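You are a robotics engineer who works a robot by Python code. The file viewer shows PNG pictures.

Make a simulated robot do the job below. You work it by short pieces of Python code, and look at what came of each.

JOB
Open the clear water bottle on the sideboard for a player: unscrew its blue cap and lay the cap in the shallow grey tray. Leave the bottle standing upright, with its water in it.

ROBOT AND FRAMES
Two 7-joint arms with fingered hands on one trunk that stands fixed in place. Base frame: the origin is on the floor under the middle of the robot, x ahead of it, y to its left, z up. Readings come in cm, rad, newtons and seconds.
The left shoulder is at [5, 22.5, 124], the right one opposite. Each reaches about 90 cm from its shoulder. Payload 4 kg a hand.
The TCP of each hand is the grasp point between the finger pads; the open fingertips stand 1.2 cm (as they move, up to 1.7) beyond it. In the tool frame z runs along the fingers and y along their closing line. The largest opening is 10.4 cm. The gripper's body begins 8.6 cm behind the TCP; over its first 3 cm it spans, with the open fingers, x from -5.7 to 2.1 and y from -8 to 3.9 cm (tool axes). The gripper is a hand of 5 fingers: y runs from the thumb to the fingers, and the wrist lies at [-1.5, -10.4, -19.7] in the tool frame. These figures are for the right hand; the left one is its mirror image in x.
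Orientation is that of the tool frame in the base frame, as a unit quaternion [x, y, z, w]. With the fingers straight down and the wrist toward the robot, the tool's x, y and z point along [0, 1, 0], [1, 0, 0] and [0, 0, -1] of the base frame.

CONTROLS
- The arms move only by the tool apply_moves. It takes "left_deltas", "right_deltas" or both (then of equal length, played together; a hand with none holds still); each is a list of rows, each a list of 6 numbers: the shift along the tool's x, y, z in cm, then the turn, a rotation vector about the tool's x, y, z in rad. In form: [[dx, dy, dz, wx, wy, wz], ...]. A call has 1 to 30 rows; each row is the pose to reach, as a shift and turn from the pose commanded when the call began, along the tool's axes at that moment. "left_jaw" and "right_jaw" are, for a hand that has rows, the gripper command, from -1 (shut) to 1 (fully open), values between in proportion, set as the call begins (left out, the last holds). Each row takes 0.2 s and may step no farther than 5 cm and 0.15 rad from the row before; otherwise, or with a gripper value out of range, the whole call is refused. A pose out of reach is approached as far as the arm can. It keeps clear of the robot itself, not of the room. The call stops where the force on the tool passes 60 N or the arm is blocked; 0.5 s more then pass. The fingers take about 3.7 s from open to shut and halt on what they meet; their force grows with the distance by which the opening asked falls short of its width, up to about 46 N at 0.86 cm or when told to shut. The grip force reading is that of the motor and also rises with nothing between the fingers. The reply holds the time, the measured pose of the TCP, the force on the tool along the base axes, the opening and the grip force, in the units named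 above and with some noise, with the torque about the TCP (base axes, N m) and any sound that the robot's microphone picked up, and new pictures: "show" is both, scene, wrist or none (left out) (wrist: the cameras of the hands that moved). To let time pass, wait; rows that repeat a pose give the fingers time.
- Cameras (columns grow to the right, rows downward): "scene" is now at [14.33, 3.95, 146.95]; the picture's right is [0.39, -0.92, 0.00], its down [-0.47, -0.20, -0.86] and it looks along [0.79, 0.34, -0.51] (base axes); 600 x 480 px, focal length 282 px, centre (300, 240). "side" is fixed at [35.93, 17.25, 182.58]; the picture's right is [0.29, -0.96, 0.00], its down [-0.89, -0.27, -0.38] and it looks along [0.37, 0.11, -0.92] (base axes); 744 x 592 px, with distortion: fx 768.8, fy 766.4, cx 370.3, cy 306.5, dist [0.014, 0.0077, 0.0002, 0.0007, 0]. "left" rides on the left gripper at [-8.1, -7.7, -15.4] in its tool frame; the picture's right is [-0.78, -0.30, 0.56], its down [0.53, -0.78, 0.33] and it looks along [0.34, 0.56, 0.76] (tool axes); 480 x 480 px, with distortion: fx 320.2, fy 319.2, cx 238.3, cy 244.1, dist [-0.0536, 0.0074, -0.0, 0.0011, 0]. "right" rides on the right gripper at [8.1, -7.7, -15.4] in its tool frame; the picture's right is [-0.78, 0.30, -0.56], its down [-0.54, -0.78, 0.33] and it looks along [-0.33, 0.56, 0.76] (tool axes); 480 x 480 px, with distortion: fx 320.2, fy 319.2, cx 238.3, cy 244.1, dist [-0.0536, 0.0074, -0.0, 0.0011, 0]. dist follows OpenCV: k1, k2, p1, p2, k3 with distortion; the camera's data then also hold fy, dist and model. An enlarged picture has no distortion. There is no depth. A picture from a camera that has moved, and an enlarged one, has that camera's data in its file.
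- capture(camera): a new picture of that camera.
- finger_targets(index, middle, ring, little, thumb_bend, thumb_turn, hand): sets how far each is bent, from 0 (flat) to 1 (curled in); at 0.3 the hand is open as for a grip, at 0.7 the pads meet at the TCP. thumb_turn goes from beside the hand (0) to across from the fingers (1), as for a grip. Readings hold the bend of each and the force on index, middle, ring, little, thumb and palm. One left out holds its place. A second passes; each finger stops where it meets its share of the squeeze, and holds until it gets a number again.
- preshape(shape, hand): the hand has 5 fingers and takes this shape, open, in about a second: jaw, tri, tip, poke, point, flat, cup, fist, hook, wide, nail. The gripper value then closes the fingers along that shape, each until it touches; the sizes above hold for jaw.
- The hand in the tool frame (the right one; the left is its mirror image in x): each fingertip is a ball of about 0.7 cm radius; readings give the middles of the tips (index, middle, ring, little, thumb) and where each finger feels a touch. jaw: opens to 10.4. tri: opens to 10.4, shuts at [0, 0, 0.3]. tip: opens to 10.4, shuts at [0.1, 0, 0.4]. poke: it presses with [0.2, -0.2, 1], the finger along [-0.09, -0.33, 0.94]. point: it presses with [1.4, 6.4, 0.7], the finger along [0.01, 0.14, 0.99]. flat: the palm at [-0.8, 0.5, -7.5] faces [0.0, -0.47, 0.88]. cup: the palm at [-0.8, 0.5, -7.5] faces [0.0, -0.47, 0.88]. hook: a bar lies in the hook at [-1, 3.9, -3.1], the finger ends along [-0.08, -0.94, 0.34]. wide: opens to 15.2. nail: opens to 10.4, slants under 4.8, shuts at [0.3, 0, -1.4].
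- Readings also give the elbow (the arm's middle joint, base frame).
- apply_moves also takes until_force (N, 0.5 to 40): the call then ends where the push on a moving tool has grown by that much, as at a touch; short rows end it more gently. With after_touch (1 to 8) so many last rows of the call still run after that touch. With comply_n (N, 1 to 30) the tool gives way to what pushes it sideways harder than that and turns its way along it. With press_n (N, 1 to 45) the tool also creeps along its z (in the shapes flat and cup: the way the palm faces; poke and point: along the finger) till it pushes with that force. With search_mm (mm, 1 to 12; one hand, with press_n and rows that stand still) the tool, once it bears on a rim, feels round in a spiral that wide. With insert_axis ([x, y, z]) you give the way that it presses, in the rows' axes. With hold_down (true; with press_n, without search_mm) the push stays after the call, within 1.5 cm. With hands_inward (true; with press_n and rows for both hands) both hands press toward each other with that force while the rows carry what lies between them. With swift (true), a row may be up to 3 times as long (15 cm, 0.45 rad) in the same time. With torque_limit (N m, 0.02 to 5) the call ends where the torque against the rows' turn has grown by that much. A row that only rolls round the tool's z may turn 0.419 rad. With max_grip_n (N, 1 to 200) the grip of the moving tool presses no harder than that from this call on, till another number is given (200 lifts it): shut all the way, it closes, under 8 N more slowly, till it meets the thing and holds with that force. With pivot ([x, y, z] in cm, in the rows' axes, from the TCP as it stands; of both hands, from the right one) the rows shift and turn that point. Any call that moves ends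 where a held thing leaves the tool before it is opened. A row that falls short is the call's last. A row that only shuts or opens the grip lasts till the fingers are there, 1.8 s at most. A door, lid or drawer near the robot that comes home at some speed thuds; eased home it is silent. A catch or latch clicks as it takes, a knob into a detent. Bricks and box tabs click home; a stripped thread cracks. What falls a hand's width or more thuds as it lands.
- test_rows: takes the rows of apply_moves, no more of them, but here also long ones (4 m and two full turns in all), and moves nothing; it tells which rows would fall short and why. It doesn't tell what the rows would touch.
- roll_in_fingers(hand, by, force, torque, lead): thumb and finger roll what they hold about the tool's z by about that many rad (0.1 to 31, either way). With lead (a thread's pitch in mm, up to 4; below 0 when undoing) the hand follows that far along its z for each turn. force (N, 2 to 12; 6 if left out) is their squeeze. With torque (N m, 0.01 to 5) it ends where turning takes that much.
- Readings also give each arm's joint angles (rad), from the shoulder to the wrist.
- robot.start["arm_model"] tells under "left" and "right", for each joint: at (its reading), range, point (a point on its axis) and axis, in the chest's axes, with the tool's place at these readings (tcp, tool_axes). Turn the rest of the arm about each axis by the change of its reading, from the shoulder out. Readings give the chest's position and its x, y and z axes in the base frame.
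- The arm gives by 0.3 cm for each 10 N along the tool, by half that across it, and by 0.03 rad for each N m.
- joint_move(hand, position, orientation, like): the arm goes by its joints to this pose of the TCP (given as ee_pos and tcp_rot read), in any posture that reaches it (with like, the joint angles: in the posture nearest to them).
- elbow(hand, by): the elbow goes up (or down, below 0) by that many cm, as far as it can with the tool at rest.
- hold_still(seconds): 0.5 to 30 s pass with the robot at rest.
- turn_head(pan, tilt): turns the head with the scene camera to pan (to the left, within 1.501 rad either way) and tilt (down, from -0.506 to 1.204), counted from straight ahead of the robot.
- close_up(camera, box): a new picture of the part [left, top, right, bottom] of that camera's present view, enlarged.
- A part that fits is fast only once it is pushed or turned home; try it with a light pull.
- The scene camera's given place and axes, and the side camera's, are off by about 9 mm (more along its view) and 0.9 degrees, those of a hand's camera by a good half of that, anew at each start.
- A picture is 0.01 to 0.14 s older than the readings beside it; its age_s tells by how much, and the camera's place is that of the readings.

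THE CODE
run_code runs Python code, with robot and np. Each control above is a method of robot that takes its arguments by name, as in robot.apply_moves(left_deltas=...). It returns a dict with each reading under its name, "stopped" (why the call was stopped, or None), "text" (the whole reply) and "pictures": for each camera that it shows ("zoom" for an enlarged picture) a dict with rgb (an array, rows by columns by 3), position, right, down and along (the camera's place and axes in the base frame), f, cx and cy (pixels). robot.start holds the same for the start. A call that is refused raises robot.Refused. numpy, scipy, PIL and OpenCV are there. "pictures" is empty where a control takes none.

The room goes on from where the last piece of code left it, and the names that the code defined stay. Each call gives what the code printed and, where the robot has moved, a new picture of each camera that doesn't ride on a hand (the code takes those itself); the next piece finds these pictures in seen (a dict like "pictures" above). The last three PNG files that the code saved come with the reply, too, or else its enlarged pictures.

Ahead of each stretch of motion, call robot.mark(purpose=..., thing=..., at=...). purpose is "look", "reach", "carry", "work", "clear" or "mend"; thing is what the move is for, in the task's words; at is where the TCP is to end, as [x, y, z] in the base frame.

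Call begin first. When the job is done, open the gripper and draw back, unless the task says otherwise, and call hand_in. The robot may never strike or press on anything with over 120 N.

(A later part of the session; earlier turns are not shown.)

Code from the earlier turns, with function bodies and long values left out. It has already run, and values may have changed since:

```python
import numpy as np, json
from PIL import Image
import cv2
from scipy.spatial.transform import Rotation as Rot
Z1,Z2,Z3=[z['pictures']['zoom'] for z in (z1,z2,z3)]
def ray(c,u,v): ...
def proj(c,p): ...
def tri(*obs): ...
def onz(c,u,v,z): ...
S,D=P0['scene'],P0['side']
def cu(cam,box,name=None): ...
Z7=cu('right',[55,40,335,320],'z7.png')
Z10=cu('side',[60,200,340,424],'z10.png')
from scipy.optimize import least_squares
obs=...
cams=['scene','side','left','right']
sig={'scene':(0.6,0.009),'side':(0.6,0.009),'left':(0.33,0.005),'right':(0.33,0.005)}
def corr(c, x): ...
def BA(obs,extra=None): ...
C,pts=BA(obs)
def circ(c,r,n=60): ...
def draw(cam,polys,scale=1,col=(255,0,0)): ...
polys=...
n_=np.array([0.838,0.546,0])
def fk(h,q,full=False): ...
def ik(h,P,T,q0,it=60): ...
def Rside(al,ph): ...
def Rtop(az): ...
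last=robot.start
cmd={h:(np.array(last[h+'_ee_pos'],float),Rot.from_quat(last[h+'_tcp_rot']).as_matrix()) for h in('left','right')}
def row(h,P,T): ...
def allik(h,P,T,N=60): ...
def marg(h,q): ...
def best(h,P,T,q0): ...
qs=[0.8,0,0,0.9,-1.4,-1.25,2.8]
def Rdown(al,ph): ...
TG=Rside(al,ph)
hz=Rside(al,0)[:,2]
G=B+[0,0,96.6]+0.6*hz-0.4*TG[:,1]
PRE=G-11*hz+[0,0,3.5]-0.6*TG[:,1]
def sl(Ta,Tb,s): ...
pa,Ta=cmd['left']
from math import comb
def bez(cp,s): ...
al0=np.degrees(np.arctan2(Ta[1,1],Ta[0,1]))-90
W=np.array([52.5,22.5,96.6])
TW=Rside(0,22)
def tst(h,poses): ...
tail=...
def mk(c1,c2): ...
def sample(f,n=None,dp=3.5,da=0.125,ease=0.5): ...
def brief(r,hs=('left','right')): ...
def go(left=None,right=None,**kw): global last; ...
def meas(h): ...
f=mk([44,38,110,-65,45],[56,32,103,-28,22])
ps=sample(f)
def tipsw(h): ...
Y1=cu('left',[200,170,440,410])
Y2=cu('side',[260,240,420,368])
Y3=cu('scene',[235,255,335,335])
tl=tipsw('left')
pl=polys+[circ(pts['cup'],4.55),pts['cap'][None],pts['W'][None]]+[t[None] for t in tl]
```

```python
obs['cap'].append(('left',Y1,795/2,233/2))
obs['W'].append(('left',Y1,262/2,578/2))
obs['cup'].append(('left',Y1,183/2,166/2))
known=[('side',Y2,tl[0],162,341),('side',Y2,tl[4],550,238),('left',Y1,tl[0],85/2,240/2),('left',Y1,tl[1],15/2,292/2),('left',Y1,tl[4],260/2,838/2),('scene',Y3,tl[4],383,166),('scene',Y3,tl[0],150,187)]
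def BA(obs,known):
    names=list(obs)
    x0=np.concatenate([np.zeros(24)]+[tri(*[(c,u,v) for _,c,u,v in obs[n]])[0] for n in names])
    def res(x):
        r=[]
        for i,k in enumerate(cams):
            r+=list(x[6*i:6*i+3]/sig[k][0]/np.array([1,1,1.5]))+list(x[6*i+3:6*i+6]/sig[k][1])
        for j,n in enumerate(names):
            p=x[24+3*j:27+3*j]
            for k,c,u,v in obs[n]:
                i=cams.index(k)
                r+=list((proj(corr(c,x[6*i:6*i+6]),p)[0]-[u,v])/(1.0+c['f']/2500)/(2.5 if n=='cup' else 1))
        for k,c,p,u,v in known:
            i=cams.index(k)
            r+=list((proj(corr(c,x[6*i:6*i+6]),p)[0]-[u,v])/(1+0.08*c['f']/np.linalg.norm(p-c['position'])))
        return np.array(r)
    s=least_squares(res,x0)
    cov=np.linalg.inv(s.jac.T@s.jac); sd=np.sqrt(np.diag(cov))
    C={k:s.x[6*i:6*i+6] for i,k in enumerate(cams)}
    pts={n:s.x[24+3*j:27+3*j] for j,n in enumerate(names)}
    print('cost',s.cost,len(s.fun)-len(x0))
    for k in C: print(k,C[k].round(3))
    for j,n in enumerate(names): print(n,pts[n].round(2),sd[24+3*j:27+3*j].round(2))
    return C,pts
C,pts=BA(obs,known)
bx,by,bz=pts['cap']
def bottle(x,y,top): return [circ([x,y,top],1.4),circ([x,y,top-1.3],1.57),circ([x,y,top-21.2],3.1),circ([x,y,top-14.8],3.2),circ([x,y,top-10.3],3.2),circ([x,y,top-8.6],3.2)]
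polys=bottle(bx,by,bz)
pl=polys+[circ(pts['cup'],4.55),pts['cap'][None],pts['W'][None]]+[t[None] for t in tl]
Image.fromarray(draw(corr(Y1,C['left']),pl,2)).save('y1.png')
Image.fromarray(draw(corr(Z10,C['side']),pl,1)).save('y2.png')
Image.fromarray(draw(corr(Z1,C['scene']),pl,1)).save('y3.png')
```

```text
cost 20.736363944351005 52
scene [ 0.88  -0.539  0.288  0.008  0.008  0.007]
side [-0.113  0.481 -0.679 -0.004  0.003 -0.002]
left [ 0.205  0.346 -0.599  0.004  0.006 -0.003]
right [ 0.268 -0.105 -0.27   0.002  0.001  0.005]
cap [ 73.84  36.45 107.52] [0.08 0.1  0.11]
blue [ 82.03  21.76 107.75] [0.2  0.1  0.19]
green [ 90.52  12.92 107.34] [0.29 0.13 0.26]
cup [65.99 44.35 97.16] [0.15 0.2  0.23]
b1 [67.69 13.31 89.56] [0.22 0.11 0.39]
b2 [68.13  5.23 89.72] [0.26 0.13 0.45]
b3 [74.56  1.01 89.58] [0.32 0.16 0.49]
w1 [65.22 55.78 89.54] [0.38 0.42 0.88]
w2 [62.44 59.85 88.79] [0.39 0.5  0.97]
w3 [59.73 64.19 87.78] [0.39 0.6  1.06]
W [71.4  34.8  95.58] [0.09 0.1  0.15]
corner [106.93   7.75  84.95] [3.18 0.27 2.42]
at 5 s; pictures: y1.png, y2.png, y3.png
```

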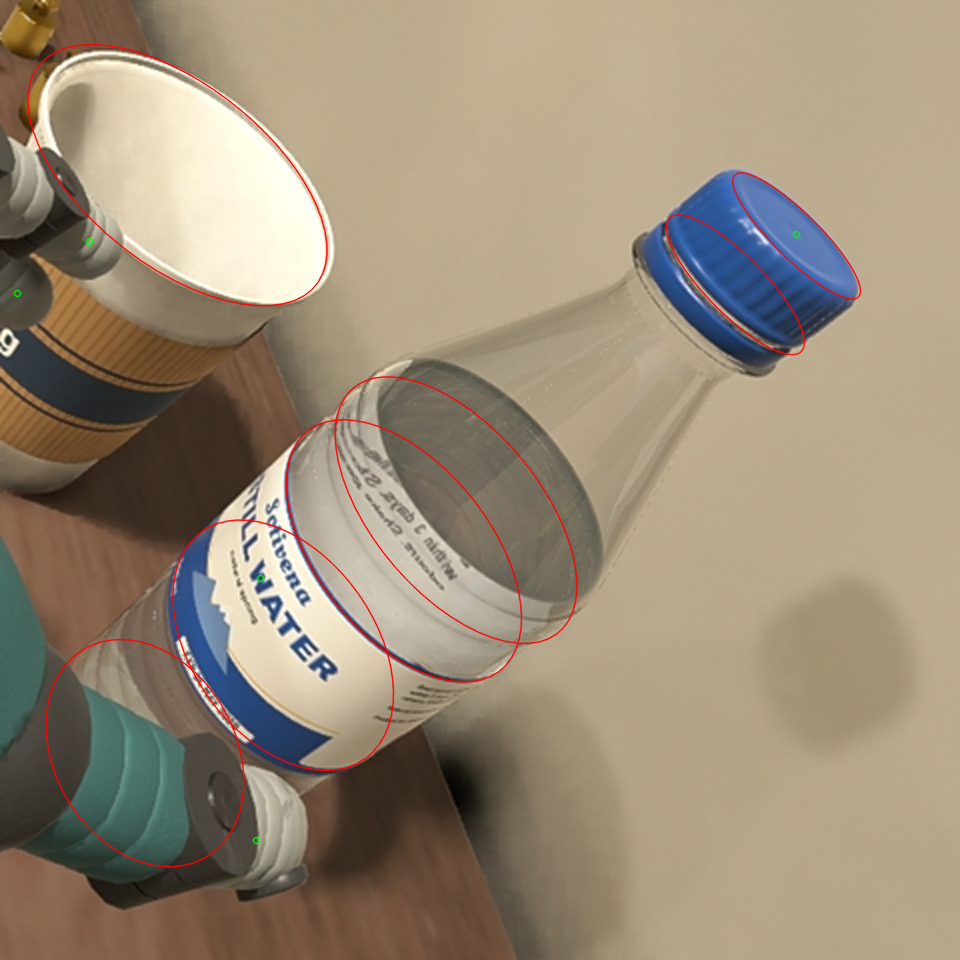

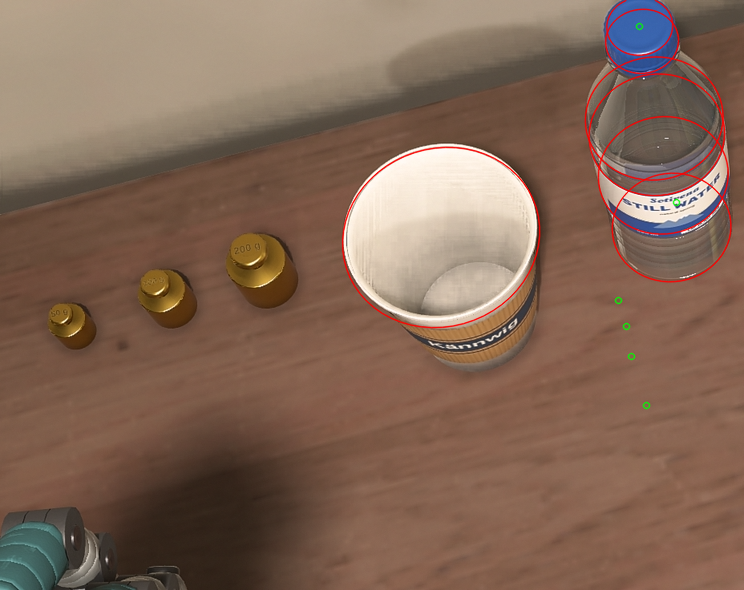

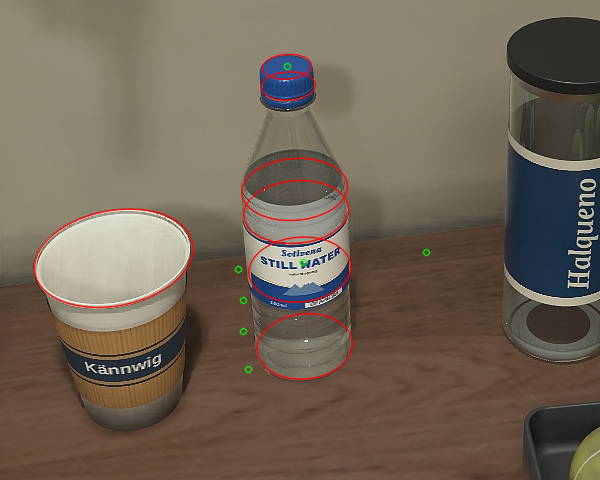

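```python
pm,Tm=meas('left');Y2c=corr(Y2,C['side'])
def ontool(c,u,v,x,p,T):
    o,d=ray(c,u,v);o=T.T@(o-p);d=T.T@d;return (o+d*(x-o[0])/d[0]).round(2)
for nm,uv,x in [('iDIP',(172,364),-1.6),('iPIP',(211,424),-2.0),('mDIP',(147,420),0.2),('mPIP',(169,500),0.0),('iMCP',(325,538),-1.5),('tIP',(575,271),-1.),('tMCP',(590,380),0),('tbase',(578,510),-1)]:
    print(nm,ontool(Y2c,*uv,x,pm,Tm))
balls=np.array([[-0.6,5.1,0.43,.8],[1.13,5.06,.41,.8],[2.72,5.23,.06,.8],[4.27,5.25,-1.67,.8],[0,-5.22,.31,.85],[1.0,5.85,-1.25,.85],[0.9,5.9,-3.5,.95],[2.7,5.6,-1.5,.85],[2.7,5.5,-3.7,.95]])
B=np.array([bx,by,0]);cupc=np.array([66.1,44.35])
def clear(ps):
    mc=mb=9
    for p,T in ps:
        w=p+balls[:,:3]@T.T
        for q,r in zip(w,balls[:,3]):
            d=np.linalg.norm(q[:2]-cupc)
            zs=np.linspace(86,97.1,40);rs=np.interp(zs,[86,96.7,96.8,97.1],[3,4.25,4.5,4.5])
            mc=min(mc,np.hypot(d-rs,q[2]-zs).min()-r)
            mb=min(mb,np.linalg.norm(q[:2]-B[:2])-3.22-r)
    return round(mc,2),round(mb,2)
for al in (36,39):
  for off in (0.3,0.5,0.7):
    T=Rside(al,22);h_=Rside(al,0)[:,2]
    G=B+[0,0,96.8]+0.7*h_-off*T[:,1]
    f=lambda s:(bez([PRE,G-5*h_+[0,0,1.2],G],s),sl(TG,T,s))
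    print(al,off,clear([f(s) for s in np.linspace(0,1,40)]),tst('left',[(G,T)]))
```

```text
iDIP [-1.6   5.06 -1.42]
iPIP [-2.    4.67 -4.09]
mDIP [ 0.2   6.02 -1.29]
mPIP [ 0.    6.15 -4.22]
iMCP [-1.5   3.03 -8.16]
tIP [-1.   -5.19 -1.95]
tMCP [ 0.   -4.56 -4.67]
tbase [-1.   -2.8  -9.31]
36 0.3 (np.float64(0.05), np.float64(0.74)) every row is in reach
36 0.5 (np.float64(0.24), np.float64(0.54)) every row is in reach
36 0.7 (np.float64(0.44), np.float64(0.34)) every row is in reach
39 0.3 (np.float64(0.17), np.float64(0.74)) every row is in reach
39 0.5 (np.float64(0.36), np.float64(0.54)) every row is in reach
39 0.7 (np.float64(0.55), np.float64(0.34)) every row is in reach
at 5 s; pictures: scene, side
```

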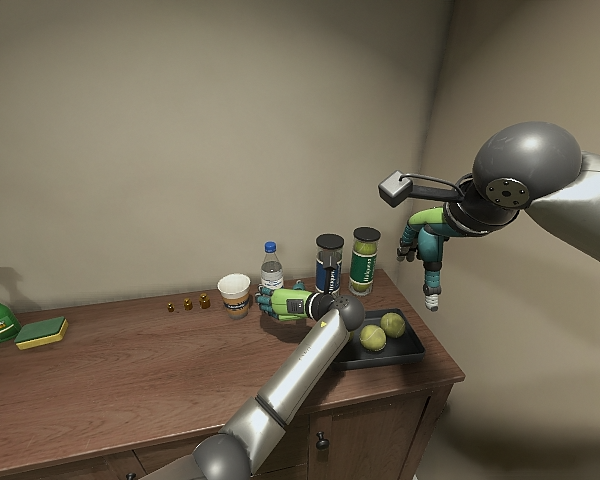

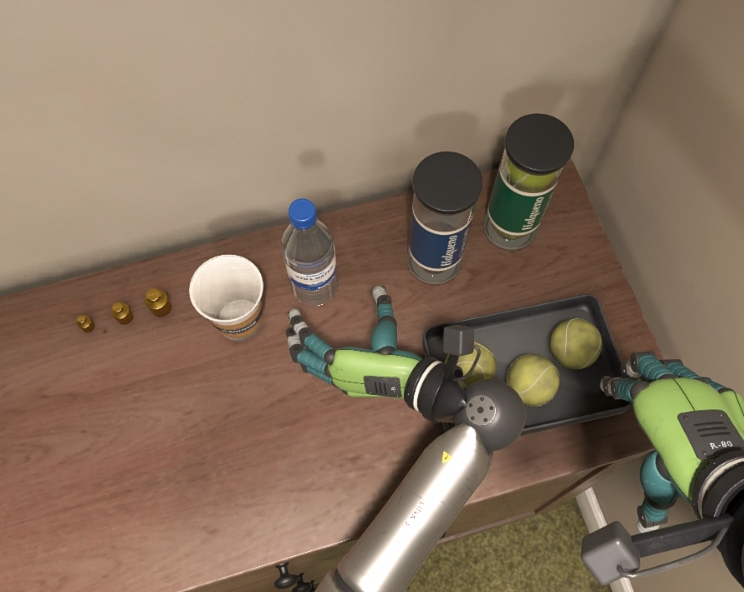

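```python
balls=np.array([[-0.6,5.1,0.43,.75],[1.13,5.06,.41,.75],[2.72,5.23,.06,.75],[4.27,5.25,-1.67,.75],[0,-5.22,.31,.85],[-0.8,5.06,-1.4,.8],[-1,4.7,-4.1,.9],[1.0,6.0,-1.3,.85],[0.9,6.15,-4.2,.95],[2.7,5.7,-1.6,.85],[2.7,5.5,-4.3,.95]])
for z in (94.8,95.6,96.8,98):
 for al in (38,42):
  for off in (0.55,):
    T=Rside(al,22);h_=Rside(al,0)[:,2]
    G=B+[0,0,z]+0.6*h_-off*T[:,1]
    f=lambda s:(bez([PRE,G-8*h_-0.5*T[:,1]+[0,0,0.3],G-4*h_-0.2*T[:,1],G],s),sl(TG,T,min(1,s*1.5)))
    q,m,e=best('left',G,T,qs)
    print(z,al,off,clear([f(s) for s in np.linspace(0,1,40)]),clear([(G,T)]),tst('left',[(G,T)]),q.round(2),fk('left',q,True)[2][5].round(1))
```

```text
94.8 38 0.55 (np.float64(0.71), np.float64(0.51)) (np.float64(0.71), np.float64(0.51)) every row is in reach [ 0.9  -0.17  0.25  0.65 -1.57 -1.34  2.87] [ 66.2  16.6 100.8]
94.8 42 0.55 (np.float64(0.78), np.float64(0.51)) (np.float64(0.78), np.float64(0.51)) every row is in reach [ 1.   -0.15  0.24  0.46 -1.57 -1.41  2.99] [ 67.6  16.1 100.8]
95.6 38 0.55 (np.float64(0.52), np.float64(0.51)) (np.float64(0.52), np.float64(0.51)) every row is in reach [ 0.9  -0.18  0.25  0.68 -1.57 -1.34  2.85] [ 66.2  16.6 101.6]
95.6 42 0.55 (np.float64(0.69), np.float64(0.51)) (np.float64(0.69), np.float64(0.51)) every row is in reach [ 0.99 -0.16  0.25  0.51 -1.57 -1.42  2.95] [ 67.6  16.1 101.6]
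96.8 38 0.55 (np.float64(0.29), np.float64(0.51)) (np.float64(0.29), np.float64(0.51)) every row is in reach [ 0.9  -0.19  0.26  0.72 -1.57 -1.34  2.81] [ 66.2  16.6 102.8]
96.8 42 0.55 (np.float64(0.36), np.float64(0.51)) (np.float64(0.36), np.float64(0.51)) every row is in reach [ 0.98 -0.17  0.25  0.56 -1.57 -1.42  2.91] [ 67.6  16.1 102.8]
98 38 0.55 (np.float64(0.29), np.float64(0.51)) (np.float64(0.29), np.float64(0.51)) every row is in reach [ 0.89 -0.17  0.19  0.76 -1.51 -1.37  2.77] [ 66.2  16.6 104. ]
98 42 0.55 (np.float64(0.36), np.float64(0.51)) (np.float64(0.36), np.float64(0.51)) every row is in reach [ 0.97 -0.18  0.25  0.61 -1.57 -1.42  2.87] [ 67.6  16.1 104. ]
at 5 s; pictures: scene, side
```

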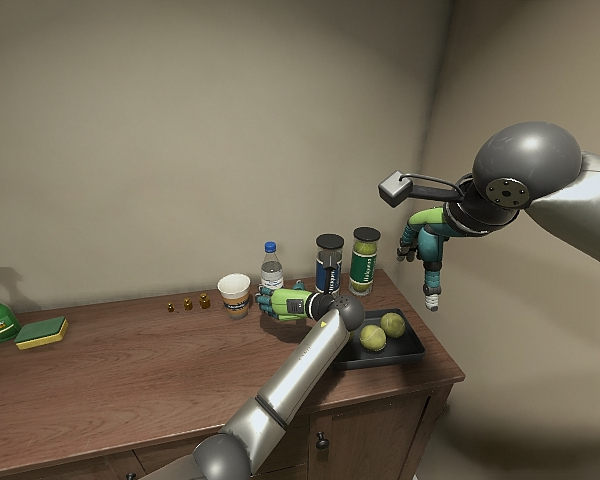

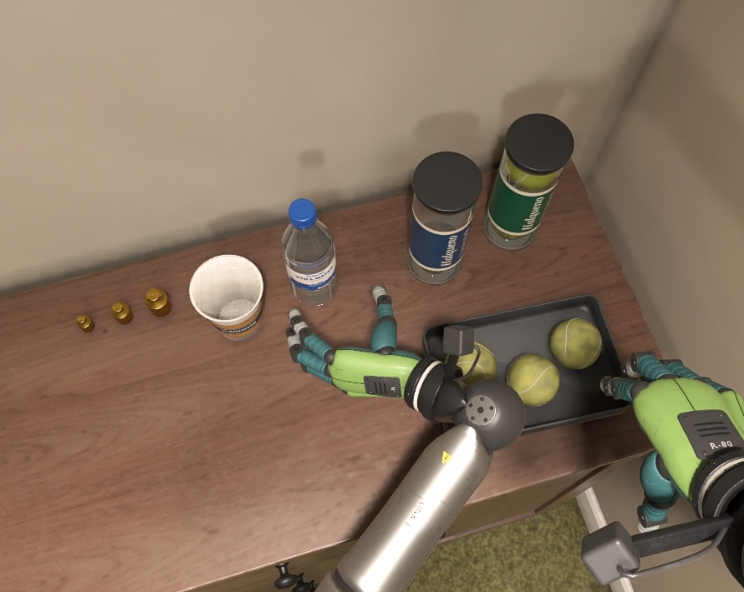

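```python
al=38;TG0=TG;TG=Rside(al,22);hz=Rside(al,0)[:,2]
G=B+[0,0,95.0]+0.6*hz-0.55*TG[:,1]
f=lambda s:(bez([PRE,G-8*hz-0.5*TG[:,1]+[0,0,0.3],G-4*hz-0.2*TG[:,1],G],s),sl(TG0,TG,min(1,s*1.5)))
ps=sample(f,dp=1.7)
robot.mark(purpose='reach',thing='clear water bottle',at=[float(v) for v in G])
r=go(left=ps,show='wrist');print(G)
L2=r['pictures']['left'];Image.fromarray(draw(corr(L2,C['left']),polys+[circ([66.1,44.35,97.1],4.5)],2)).save('l1.png')
Y=cu('side',[180,180,420,372],'y2.png')
```

```text
t 7.3 stopped None
left {'ee_pos': [74.62, 36.51, 95.04], 'tcp_rot': [-0.268, 0.785, 0.182, 0.529], 'contact_force': [-0.2, 0.0, 0.5], 'torque': [0.0, -0.03, -0.03], 'gripper_width': 8.74, 'grasp_force': 0.0, 'shape': 'jaw', 'bend': [0.36, 0.36, 0.36, 0.36, 0.37, 0.98], 'finger forces': [0.0, 0.1, 0.0, 0.1, 0.0, 0.0], 'fingertips': [[-0.6, 5.1, 0.43], [1.13, 5.06, 0.41], [2.72, 5.23, 0.06], [4.27, 5.25, -1.67], [-0.02, -5.22, 0.31]], 'joint angles': [0.908, 0.0, -0.29, 0.651, -1.042, -1.511, 2.915], 'elbow': [33.8, 21.62, 103.94]}
{"left joints allow a turn about the tool's z of": [6.283, -0.175]}
[74.6513612  36.39031858 95.        ]
at 7 s; pictures: scene, side, l1.png, y2.png
```

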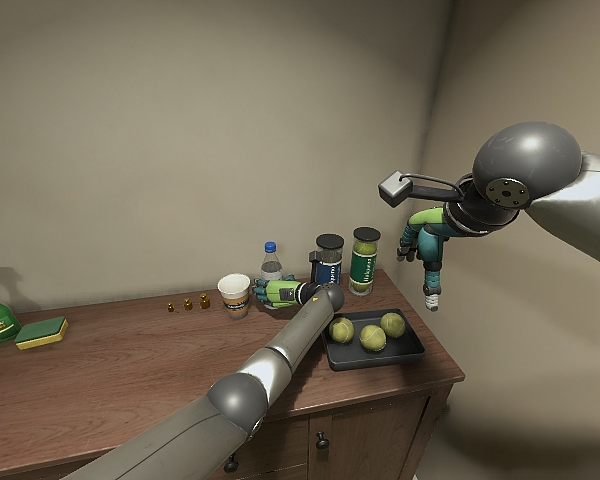

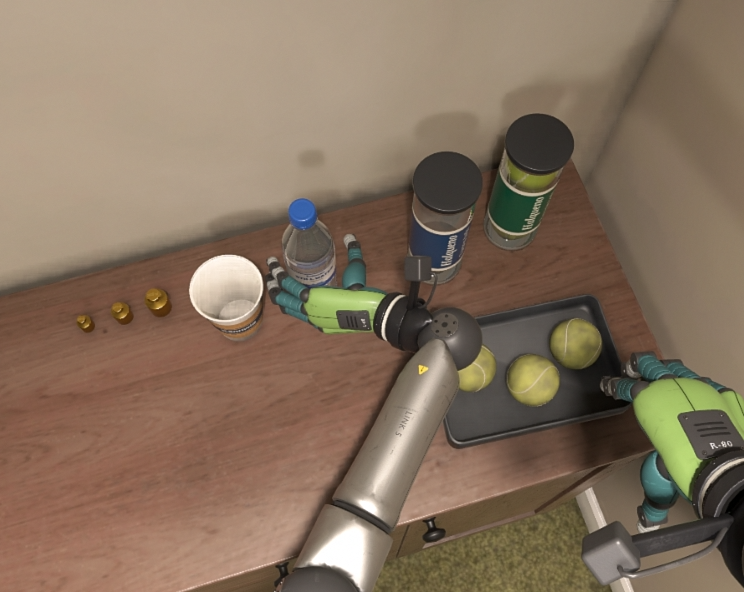

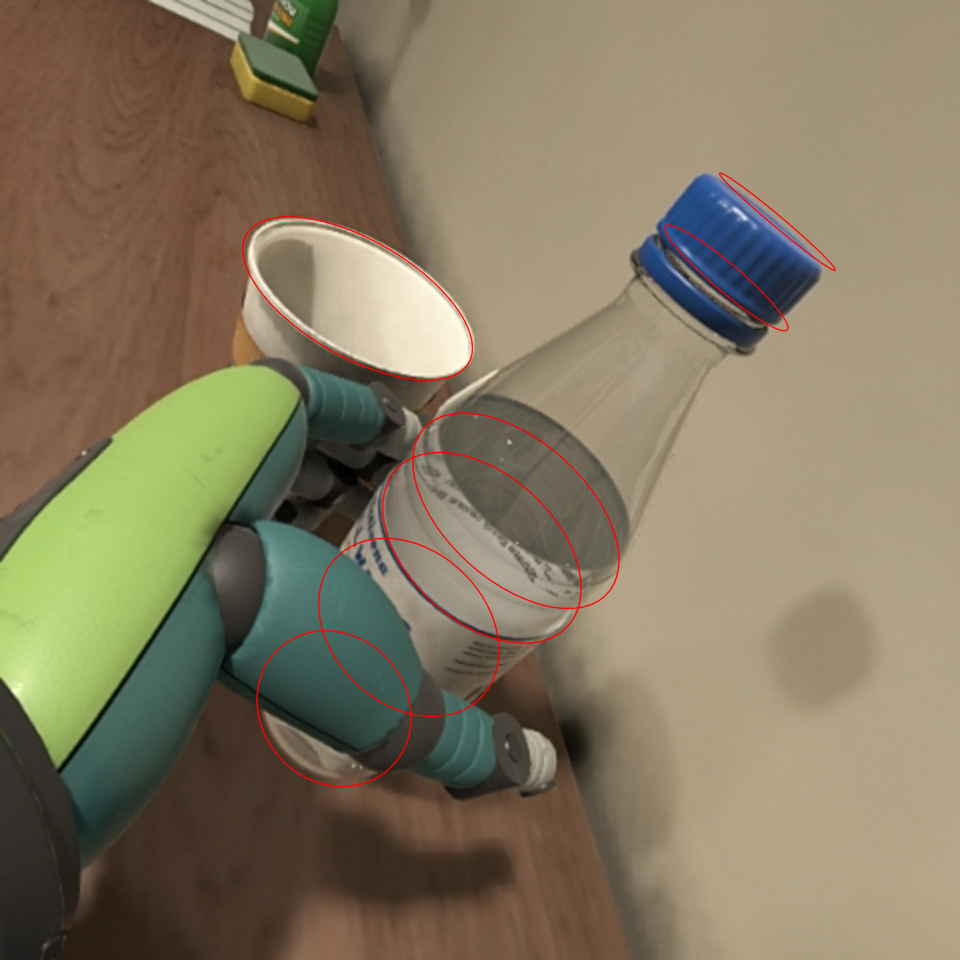

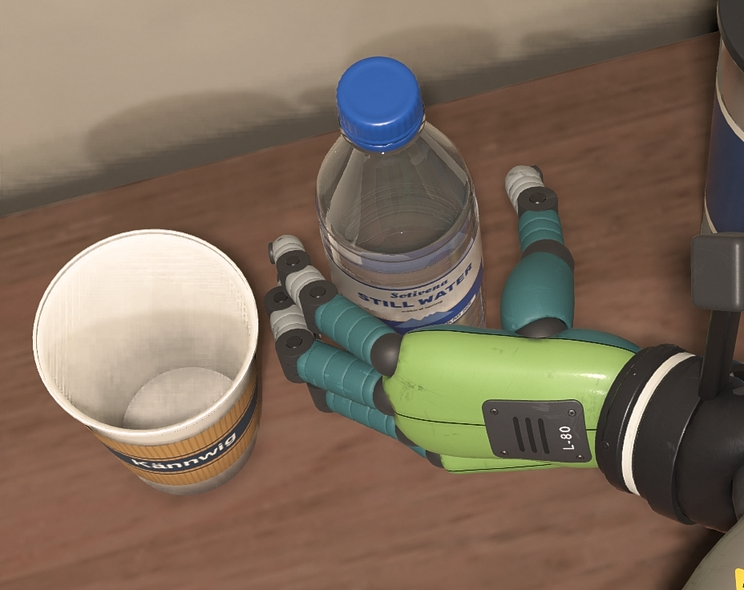

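```python
r=go(left=[(G,TG)],left_jaw=-1,max_grip_n=28,show='wrist')
L3=r['pictures']['left'];Image.fromarray(draw(corr(L3,C['left']),polys+[circ([66.1,44.35,97.1],4.5)],2)).save('l1.png')
Y=cu('side',[180,180,420,372],'y2.png')
```

```text
t 9.8 stopped None
left {'ee_pos': [74.65, 36.49, 95.04], 'tcp_rot': [-0.267, 0.785, 0.183, 0.528], 'contact_force': [-0.7, 0.9, -0.5], 'mean force': [-0.18, 0.52, -0.01], 'torque': [0.06, 0.09, -0.01], 'gripper_width': 4.96, 'grasp_force': 27.5, 'shape': 'jaw', 'bend': [0.47, 0.45, 0.46, 0.51, 0.56, 1.0], 'finger forces': [14.2, 7.1, 3.4, 0.0, 24.8, 0.0], 'fingertips': [[-0.57, 3.59, 0.38], [1.13, 3.86, 0.4], [2.78, 3.91, 0.01], [4.3, 3.6, -1.21], [-0.13, -2.94, 0.31]], 'touch': [[-0.54, 3.31, 0.21], [1.19, 3.47, 0.32], [2.75, 3.4, 0.16], None, [-0.05, -2.43, 0.17]], 'joint angles': [0.908, -0.002, -0.29, 0.649, -1.042, -1.511, 2.915], 'elbow': [33.77, 21.86, 104.01]}
{"left joints allow a turn about the tool's z of": [6.283, -0.175]}
at 10 s; pictures: scene, side, l1.png, y2.png
```

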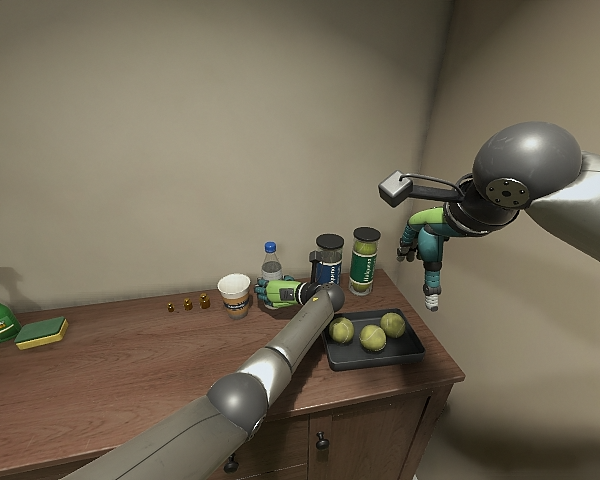

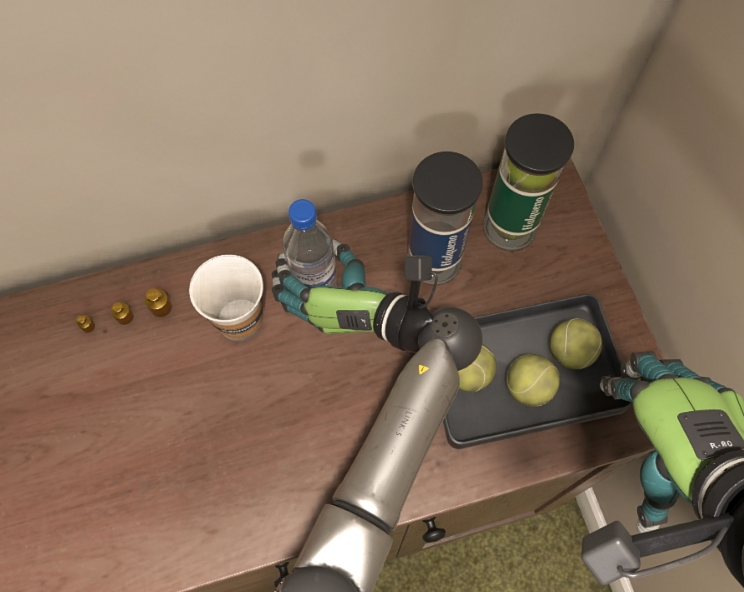

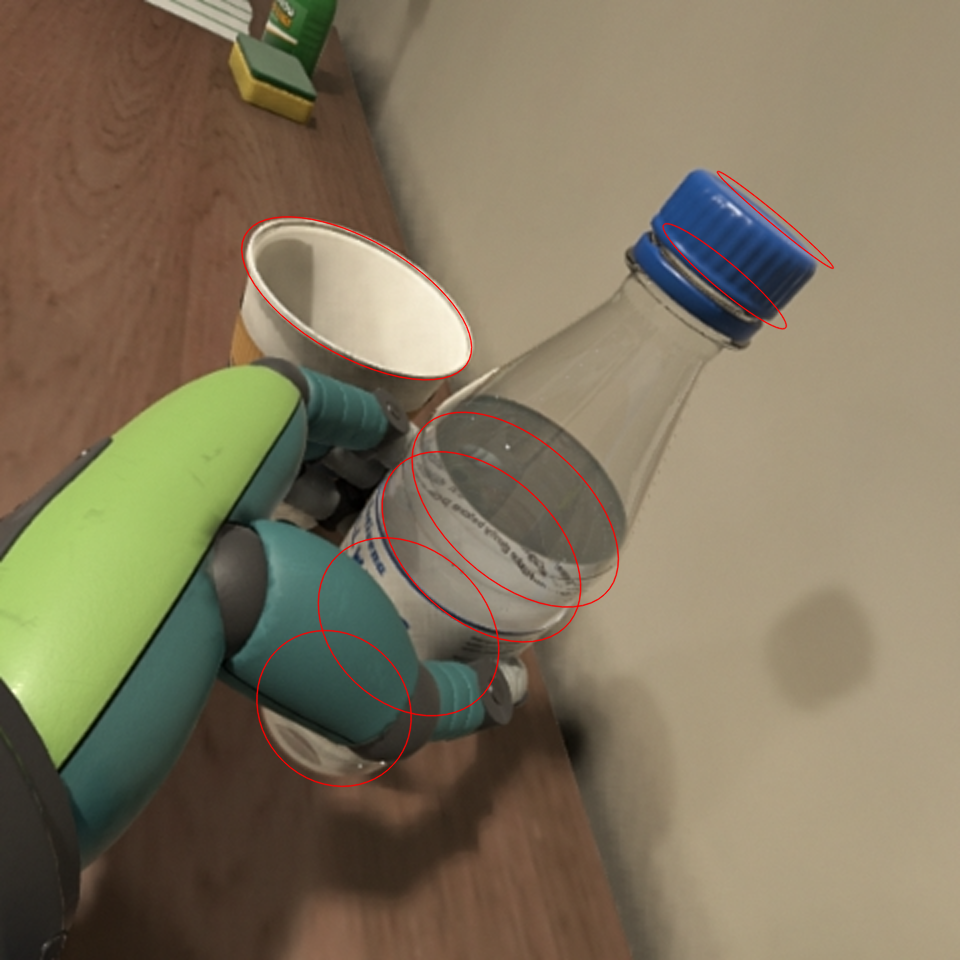

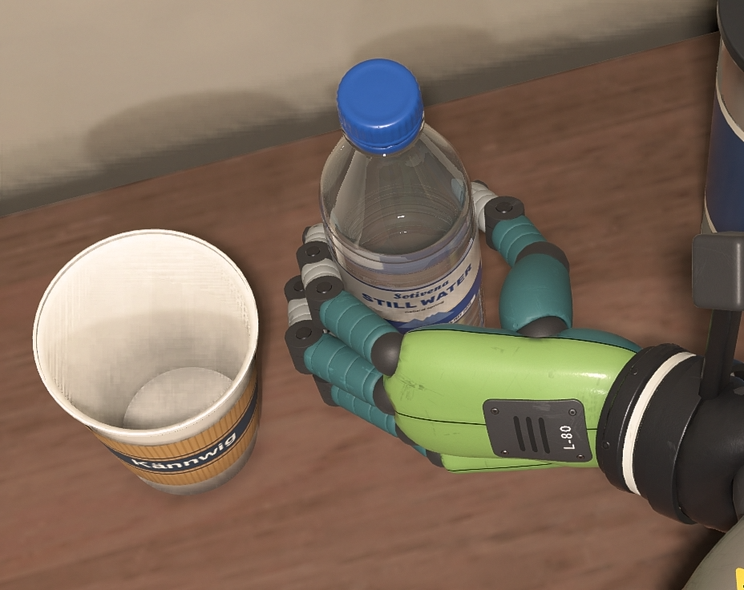

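```python
Dc=corr(D,C['side']);Sc=corr(S,C['scene']);zt=86.0
e1,e2=onz(Dc,185,592,zt),onz(Dc,640,452,zt);print('front edge',e1,e2,e1@n_,e2@n_)
Z3c=corr(Z3,C['side']);Z7c=corr(Z7,C['right'])
print([tri((Z3c,*a),(Z7c,*b)) for a,b in zip([(65,172),(560,72),(675,395),(150,512)],[(103,240),(302,342),(270,477),(27,383)])])
capL=TG.T@(np.array([bx-0.05,by-0.05,bz-0.05])-G);print(capL)
for w in ([52,22],[52,21],[51,20.5]):
    cw=np.array([w[0],w[1],bz-0.05])
    for a in (5,15):
        TW=Rside(a,22);W=cw-TW@capL
        print(w,a,'edge dist',round(cw@n_-e1@n_,1),tst('left',[(G-9*hz+[0,0,2.5],TG),(W,TW)]))
    for a0,a1 in((-10,110),(-20,120),(-30,130)):
        p=cw-[0,0,0.4]
        print(a0,a1,tst('right',[(p+[0,0,8],Rtop(a0)),(p,Rtop(a0)),(p,Rtop((a0+a1)/2)),(p,Rtop(a1)),(p,Rtop((a0+a1)/2)),(p,Rtop(a0))]))
```

```text
front edge [32.02 38.66 86.  ] [ 64.07 -10.11  86.  ] 47.94112 48.17059999999999
[(array([71.25, 20.58, 88.74]), [0.14, 0.14]), (array([ 8.243e+01, -8.000e-02,  8.956e+01]), [0.02, 0.02]), (array([69.83, -8.66, 86.57]), [0.18, 0.18]), (array([57.5 , 12.87, 87.37]), [0.18, 0.18])]
[-11.31115816   0.54138254  -5.29282085]
[52, 22] 5 edge dist 7.6 every row is in reach
[52, 22] 15 edge dist 7.6 every row is in reach
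-10 110 every row is in reach
-20 120 every row is in reach
-30 130 right hand would fall short: row 1, 2, 6 (row 1: joint 2 at its end (1 is at the shoulder); short by 0.9 cm and 0.035 rad; no clear posture reaches the last pose from here; it does with the tool turned by [0.227, -0.14, 
[52, 21] 5 edge dist 7.1 every row is in reach
[52, 21] 15 edge dist 7.1 every row is in reach
-10 110 every row is in reach
-20 120 every row is in reach
-30 130 every row is in reach
[51, 20.5] 5 edge dist 6.0 every row is in reach
[51, 20.5] 15 edge dist 6.0 every row is in reach
-10 110 right hand would fall short: row 3, 4, 5, 6 (row 3: the arm would meet the other arm; short by 0.1 cm and 0.995 rad; another posture of the arm reaches the last pose)
-20 120 right hand would fall short: row 3, 4, 5, 6 (row 3: the arm would meet the other arm; short by 0.0 cm and 1.047 rad; another posture of the arm reaches the last pose)
-30 130 right hand would fall short: row 3, 4, 5, 6 (row 3: the arm would meet the other arm; short by 0.0 cm and 1.047 rad; another posture of the arm reaches the last pose)
at 10 s; pictures: scene, side
```

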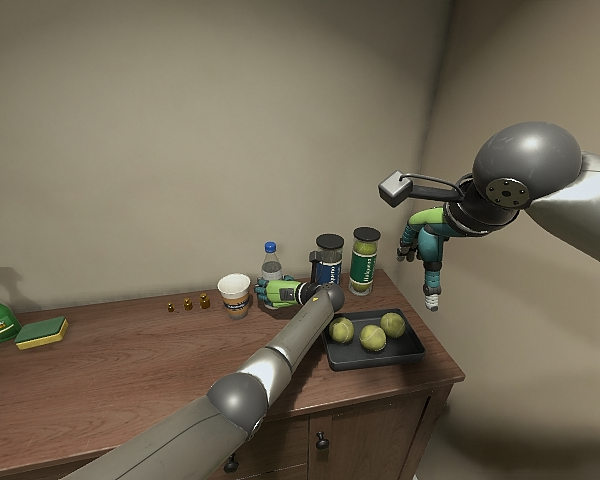

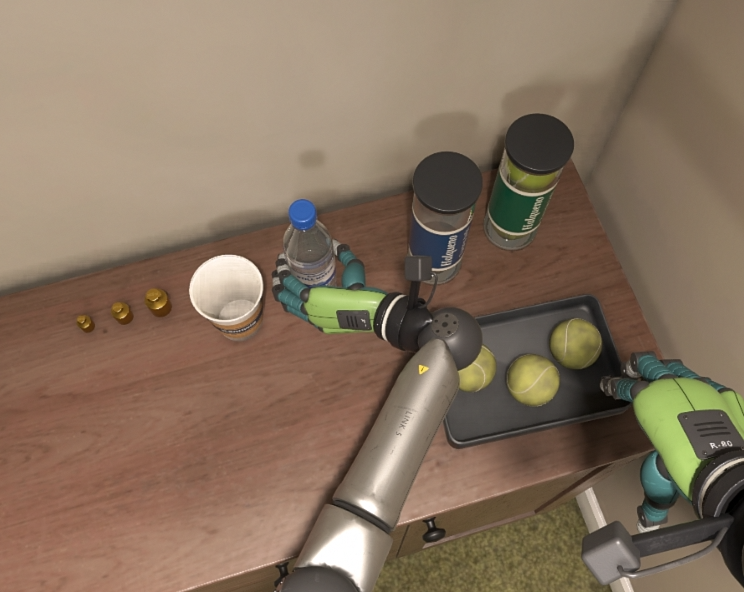

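```python
def tst2(lp,rp):
    return robot.test_rows(left_deltas=[row('left',p,T) for p,T in lp],right_deltas=[row('right',p,T) for p,T in rp])['text']
def sm(x): x=np.clip(x,0,1);return x*x*(3-2*x)
cw=np.array([52,21.5,bz-0.05]);aW=8;TW=Rside(aW,22);W=cw-TW@capL
def fcarry(s):
    p=bez([G,G-1.5*hz-1.0*TG[:,1]+[0,0,3.2],W+[2.5,1.6,3.6],W+[0,0,0.5]],s)
    return p,Rside(38+(aW-38)*sm((s-0.25)/0.7),22)
pr,Tr=cmd['right'];azr=np.degrees(np.arctan2(Tr[1,1],Tr[0,1]))
HOV=cw+[0,0,7.5];az0=-18
def fr(s):
    return bez([pr,pr+[0,10,0.5],HOV+[0,-1,6.5],HOV],s),Rtop(azr+(az0-azr)*sm(s))
lp=sample(fcarry,n=16);rp=sample(fr,n=14)
lp2=lp;rp2=[cmd['right']]*2+rp
for (p,T),(p2,T2) in zip(lp2,rp2):
    c=p+T@[-9,-8.8,-16.9]
    rpts=p2+np.array([[0,-5,0.3],[0,5,0.3],[-4,5,-1],[0,-6,-13],[8.8,-8.8,-17]])@T2.T
    print(p.round(1),p2.round(1),'cam gap',np.linalg.norm(rpts-c,axis=1).min().round(1),'cap gap',np.linalg.norm(rpts-(p+T@capL),axis=1).min().round(1))
p=cw-[0,0,0.4]
ext=[(p,Rtop(a)) for a in(az0,20,50,90,122,50,az0)]
print(tst2(lp2+[(W,TW)]*7,rp2+ext))
balls_keep=balls.copy();balls=np.array([[1.0,5.0,-1.0,.85],[0.9,5.75,-3.9,.95],[2.7,5.1,-4,.95]]);print(clear([fcarry(s) for s in np.linspace(0,1,60)]))
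```

```text
[74.4 36.  95.6] [ 53.5  -0.  120.9] cam gap 25.2 cap gap 39.5
[73.3 35.  96.2] [ 53.5  -0.  120.9] cam gap 23.7 cap gap 38.0
[71.9 33.9 96.7] [ 53.5   0.8 120.9] cam gap 21.3 cap gap 35.6
[70.3 32.8 97.1] [ 53.5   2.5 121. ] cam gap 18.4 cap gap 32.6
[68.8 31.7 97.3] [ 53.4   4.6 121.1] cam gap 15.3 cap gap 29.4
[67.2 30.6 97.5] [ 53.3   6.7 121.1] cam gap 12.6 cap gap 26.3
[65.6 29.5 97.6] [ 53.2   8.7 121.1] cam gap 10.4 cap gap 23.4
[64.  28.4 97.6] [ 53.1  10.8 121. ] cam gap 9.0 cap gap 20.6
[62.4 27.4 97.6] [ 52.9  12.8 120.8] cam gap 8.7 cap gap 18.1
[60.8 26.3 97.6] [ 52.7  14.5 120.5] cam gap 9.4 cap gap 15.8
[59.2 25.2 97.4] [ 52.6  16.2 120.1] cam gap 8.8 cap gap 13.8
[57.6 24.2 97.3] [ 52.4  17.7 119.5] cam gap 9.3 cap gap 12.1
[56.  23.2 97. ] [ 52.2  19.2 118.7] cam gap 10.7 cap gap 10.6
[54.5 22.2 96.5] [ 52.1  20.6 117.3] cam gap 12.4 cap gap 9.2
[53.3 21.4 96. ] [ 52.   21.3 115.8] cam gap 13.8 cap gap 8.5
[52.7 21.1 95.5] [ 52.   21.5 115. ] cam gap 14.3 cap gap 8.4
every row is in reach
left fingertips at the last pose, as now bent (base frame): [[52.9, 24.7, 95.4], [52.2, 24.9, 93.8], [51.2, 24.8, 92.4], [49.6, 24.1, 91.4], [53.5, 18.2, 94.9]]
right fingertips at the last pose, as now bent (base frame): [[57.7, 20.3, 106.7], [57.3, 18.6, 106.6], [56.8, 17.0, 107.0], [56.1, 15.7, 108.9], [46.4, 23.3, 106.8]]
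(np.float64(1.07), np.float64(0.39))
at 10 s; pictures: scene, side
```

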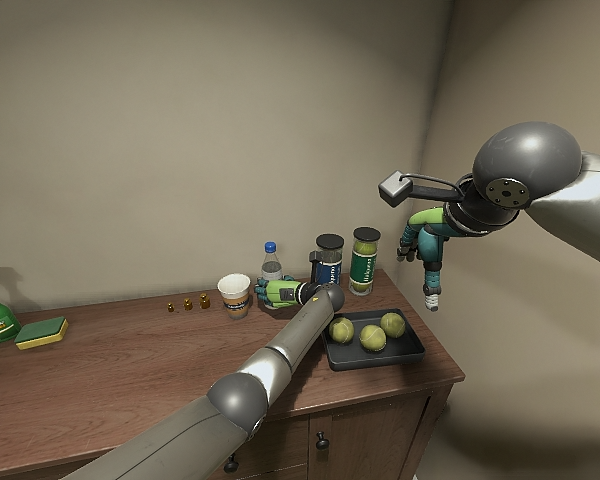

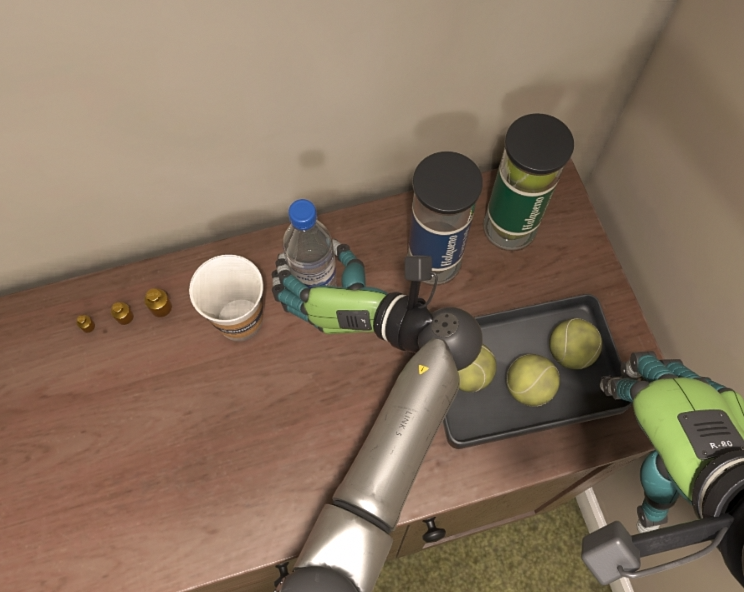

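```python
def fcarry(s):
    p=bez([G+[0,0,0.5],G-1.5*hz-1.0*TG[:,1]+[0,0,3.0],W+[1.5,1.0,3.4],W+[0,0,0.45]],s)
    return p,Rside(38+(aW-38)*sm((s-0.25)/0.65),22)
HOV=cw+[0,0,6.0]
lp=[(G+[0,0,0.5],TG)]+sample(fcarry,n=15)+[(W+[0,0,0.15],TW),(W,TW)]
rp=[cmd['right']]*3+sample(fr,n=15)
robot.mark(purpose='carry',thing='clear water bottle',at=[float(v) for v in W])
last=robot.preshape(shape='tri',hand='right');brief(last,['right'])
r=go(left=lp,right=rp,right_jaw=0.0,show='wrist');print(W,HOV)
L4,R4=r['pictures']['left'],r['pictures']['right']
pm,Tm=meas('left');cnow=pm+Tm@capL;print(cnow)
polys=bottle(*cnow);tr=tipsw('right')
Image.fromarray(draw(corr(L4,C['left']),polys+[t[None] for t in tr],2)).save('l1.png')
Image.fromarray(draw(corr(R4,C['right']),polys+[t[None] for t in tr],2)).save('r1.png')
```

```text
t 10.7 stopped None
right {'ee_pos': [53.54, -0.0, 120.88], 'tcp_rot': [0.561, 0.828, 0.0, 0.001], 'contact_force': [0.0, 0.6, -0.4], 'torque': [0.0, -0.02, 0.03], 'gripper_width': 10.2, 'grasp_force': 0.1, 'shape': 'tri', 'bend': [0.31, 0.3, 0.93, 0.93, 0.3, 0.97], 'finger forces': [0.0, 0.1, 0.0, 0.0, 0.0, 0.1], 'fingertips': [[0.85, 5.84, 0.28], [-0.93, 5.85, 0.33], [-2.52, -0.78, -5.17], [-3.64, -0.86, -5.58], [0.02, -5.88, 0.27]], 'joint angles': [1.63, 0.405, -1.154, 1.773, 1.18, -1.614, 0.904], 'elbow': [37.66, -34.39, 126.77]}
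{}
t 14.8 stopped None
left {'ee_pos': [52.82, 21.11, 95.31], 'tcp_rot': [-0.059, 0.825, 0.041, 0.56], 'contact_force': [2.2, 0.8, 5.0], 'torque': [0.17, 0.03, -0.02], 'gripper_width': 4.71, 'grasp_force': 28.5, 'shape': 'jaw', 'bend': [0.48, 0.47, 0.46, 0.52, 0.55, 1.0], 'finger forces': [13.9, 6.6, 4.4, 0.6, 24.7, 0.0], 'fingertips': [[-0.64, 3.5, 0.46], [1.05, 3.85, 0.39], [2.78, 3.91, 0.01], [4.27, 3.36, -1.17], [-0.09, -2.82, 0.39]], 'touch': [[-0.61, 3.12, 0.36], [1.04, 3.24, 0.27], [2.66, 3.43, 0.05], [4.04, 2.96, -0.82], [0.03, -2.3, 0.16]], 'joint angles': [0.124, 0.155, -0.586, 1.974, -1.047, -1.614, 2.487], 'elbow': [11.11, 27.08, 89.71]}
right {'ee_pos': [52.15, 21.65, 113.33], 'tcp_rot': [0.809, 0.588, 0.002, -0.002], 'contact_force': [0.1, 0.1, -0.2], 'torque': [-0.02, 0.04, 0.02], 'gripper_width': 5.09, 'grasp_force': 0.1, 'shape': 'tri', 'bend': [0.5, 0.5, 0.95, 0.96, 0.52, 1.0], 'finger forces': [0.1, 0.0, 0.1, 0.0, 0.0, 0.0], 'fingertips': [[0.84, 3.18, 0.47], [-0.82, 3.28, 0.44], [-2.51, -0.69, -5.58], [-3.69, -0.77, -6.23], [-0.02, -3.44, 0.3]], 'joint angles': [1.824, -0.326, -1.585, 1.145, 1.192, -1.705, 1.738], 'elbow': [36.32, -9.21, 132.02]}
{"left joints allow a turn about the tool's z of": [5.411, -0.873], "right joints allow a turn about the tool's z of": [0.0, -2.618]}
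[52.73900732 21.05715769 95.        ] [ 52.          21.5        113.47024881]
[ 52.00809637  21.51963647 107.77685033]
at 15 s; pictures: scene, side, l1.png, r1.png
```

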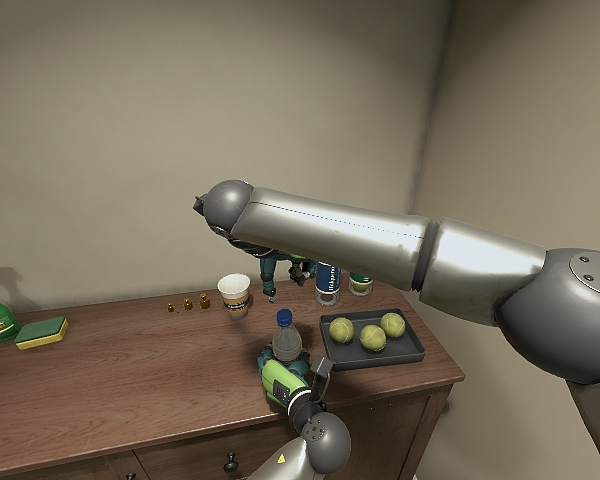

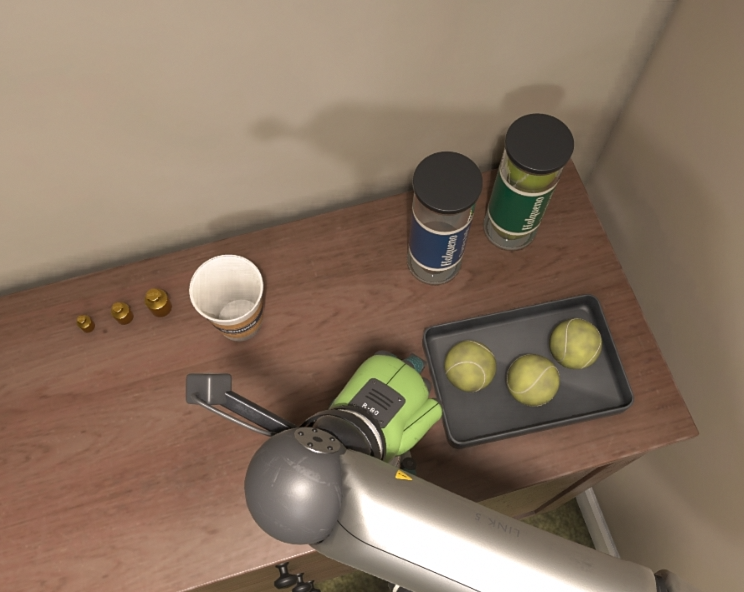

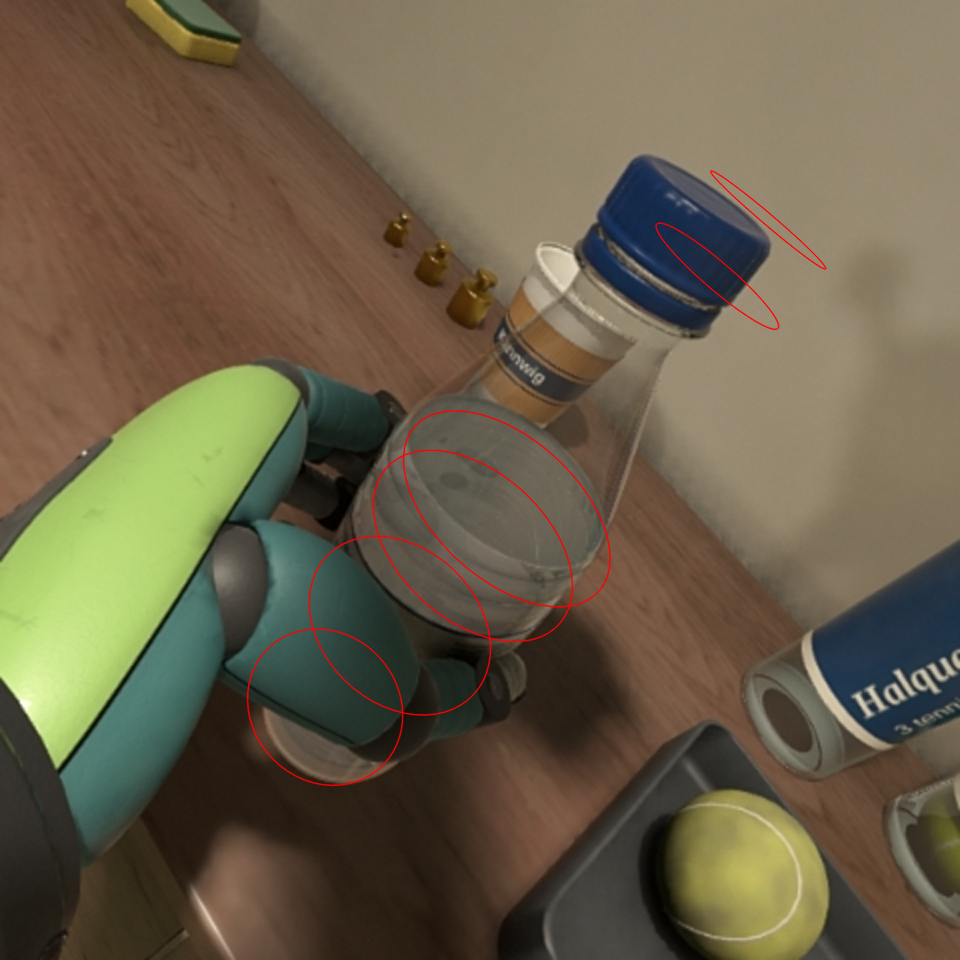

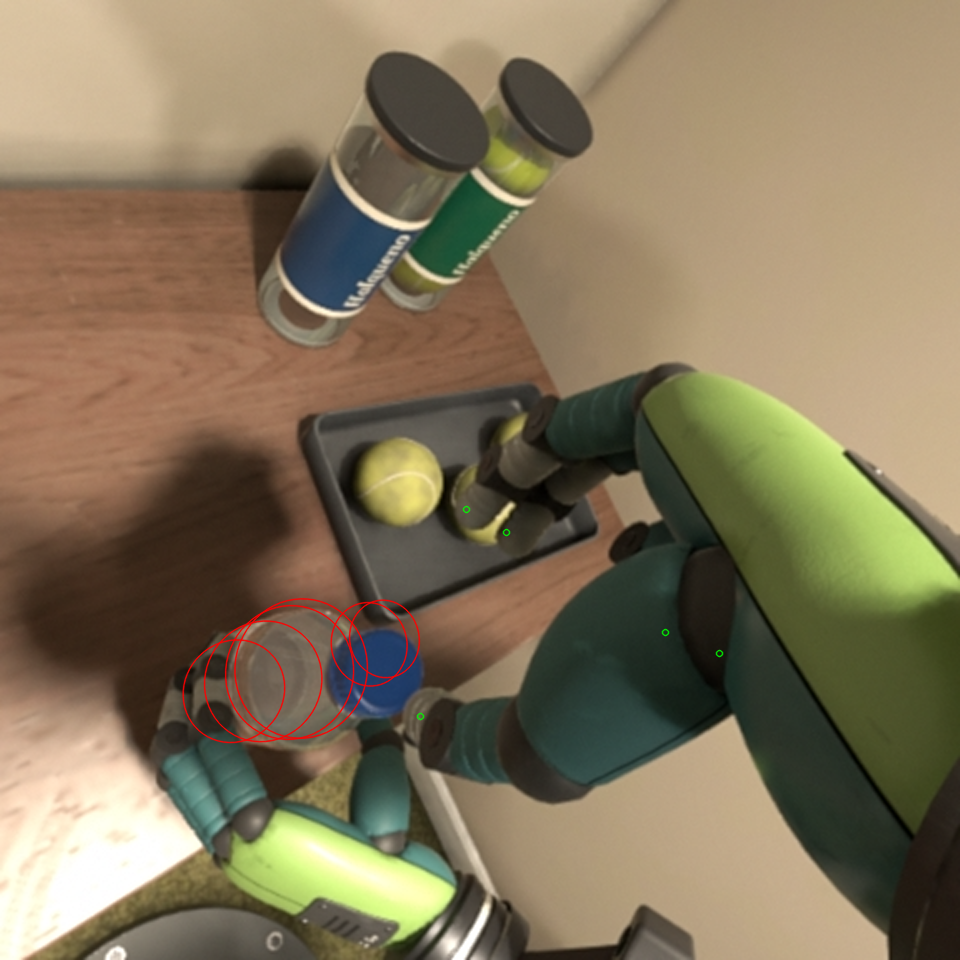

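```python
X1=cu('left',[110,60,450,400]);X2=cu('right',[80,220,300,440]);X3=cu('scene',[225,280,350,380])
Image.fromarray(draw(corr(X1,C['left']),[],2)).save('l1.png')
Image.fromarray(draw(corr(X2,C['right']),[t[None] for t in tr]+[t[None] for t in tipsw('left')],2)).save('r1.png')
Image.fromarray(draw(corr(X3,C['scene']),[t[None] for t in tr]+polys[:1],2)).save('s1.png')
```

```text
at 15 s; pictures: l1.png, r1.png, s1.png
```

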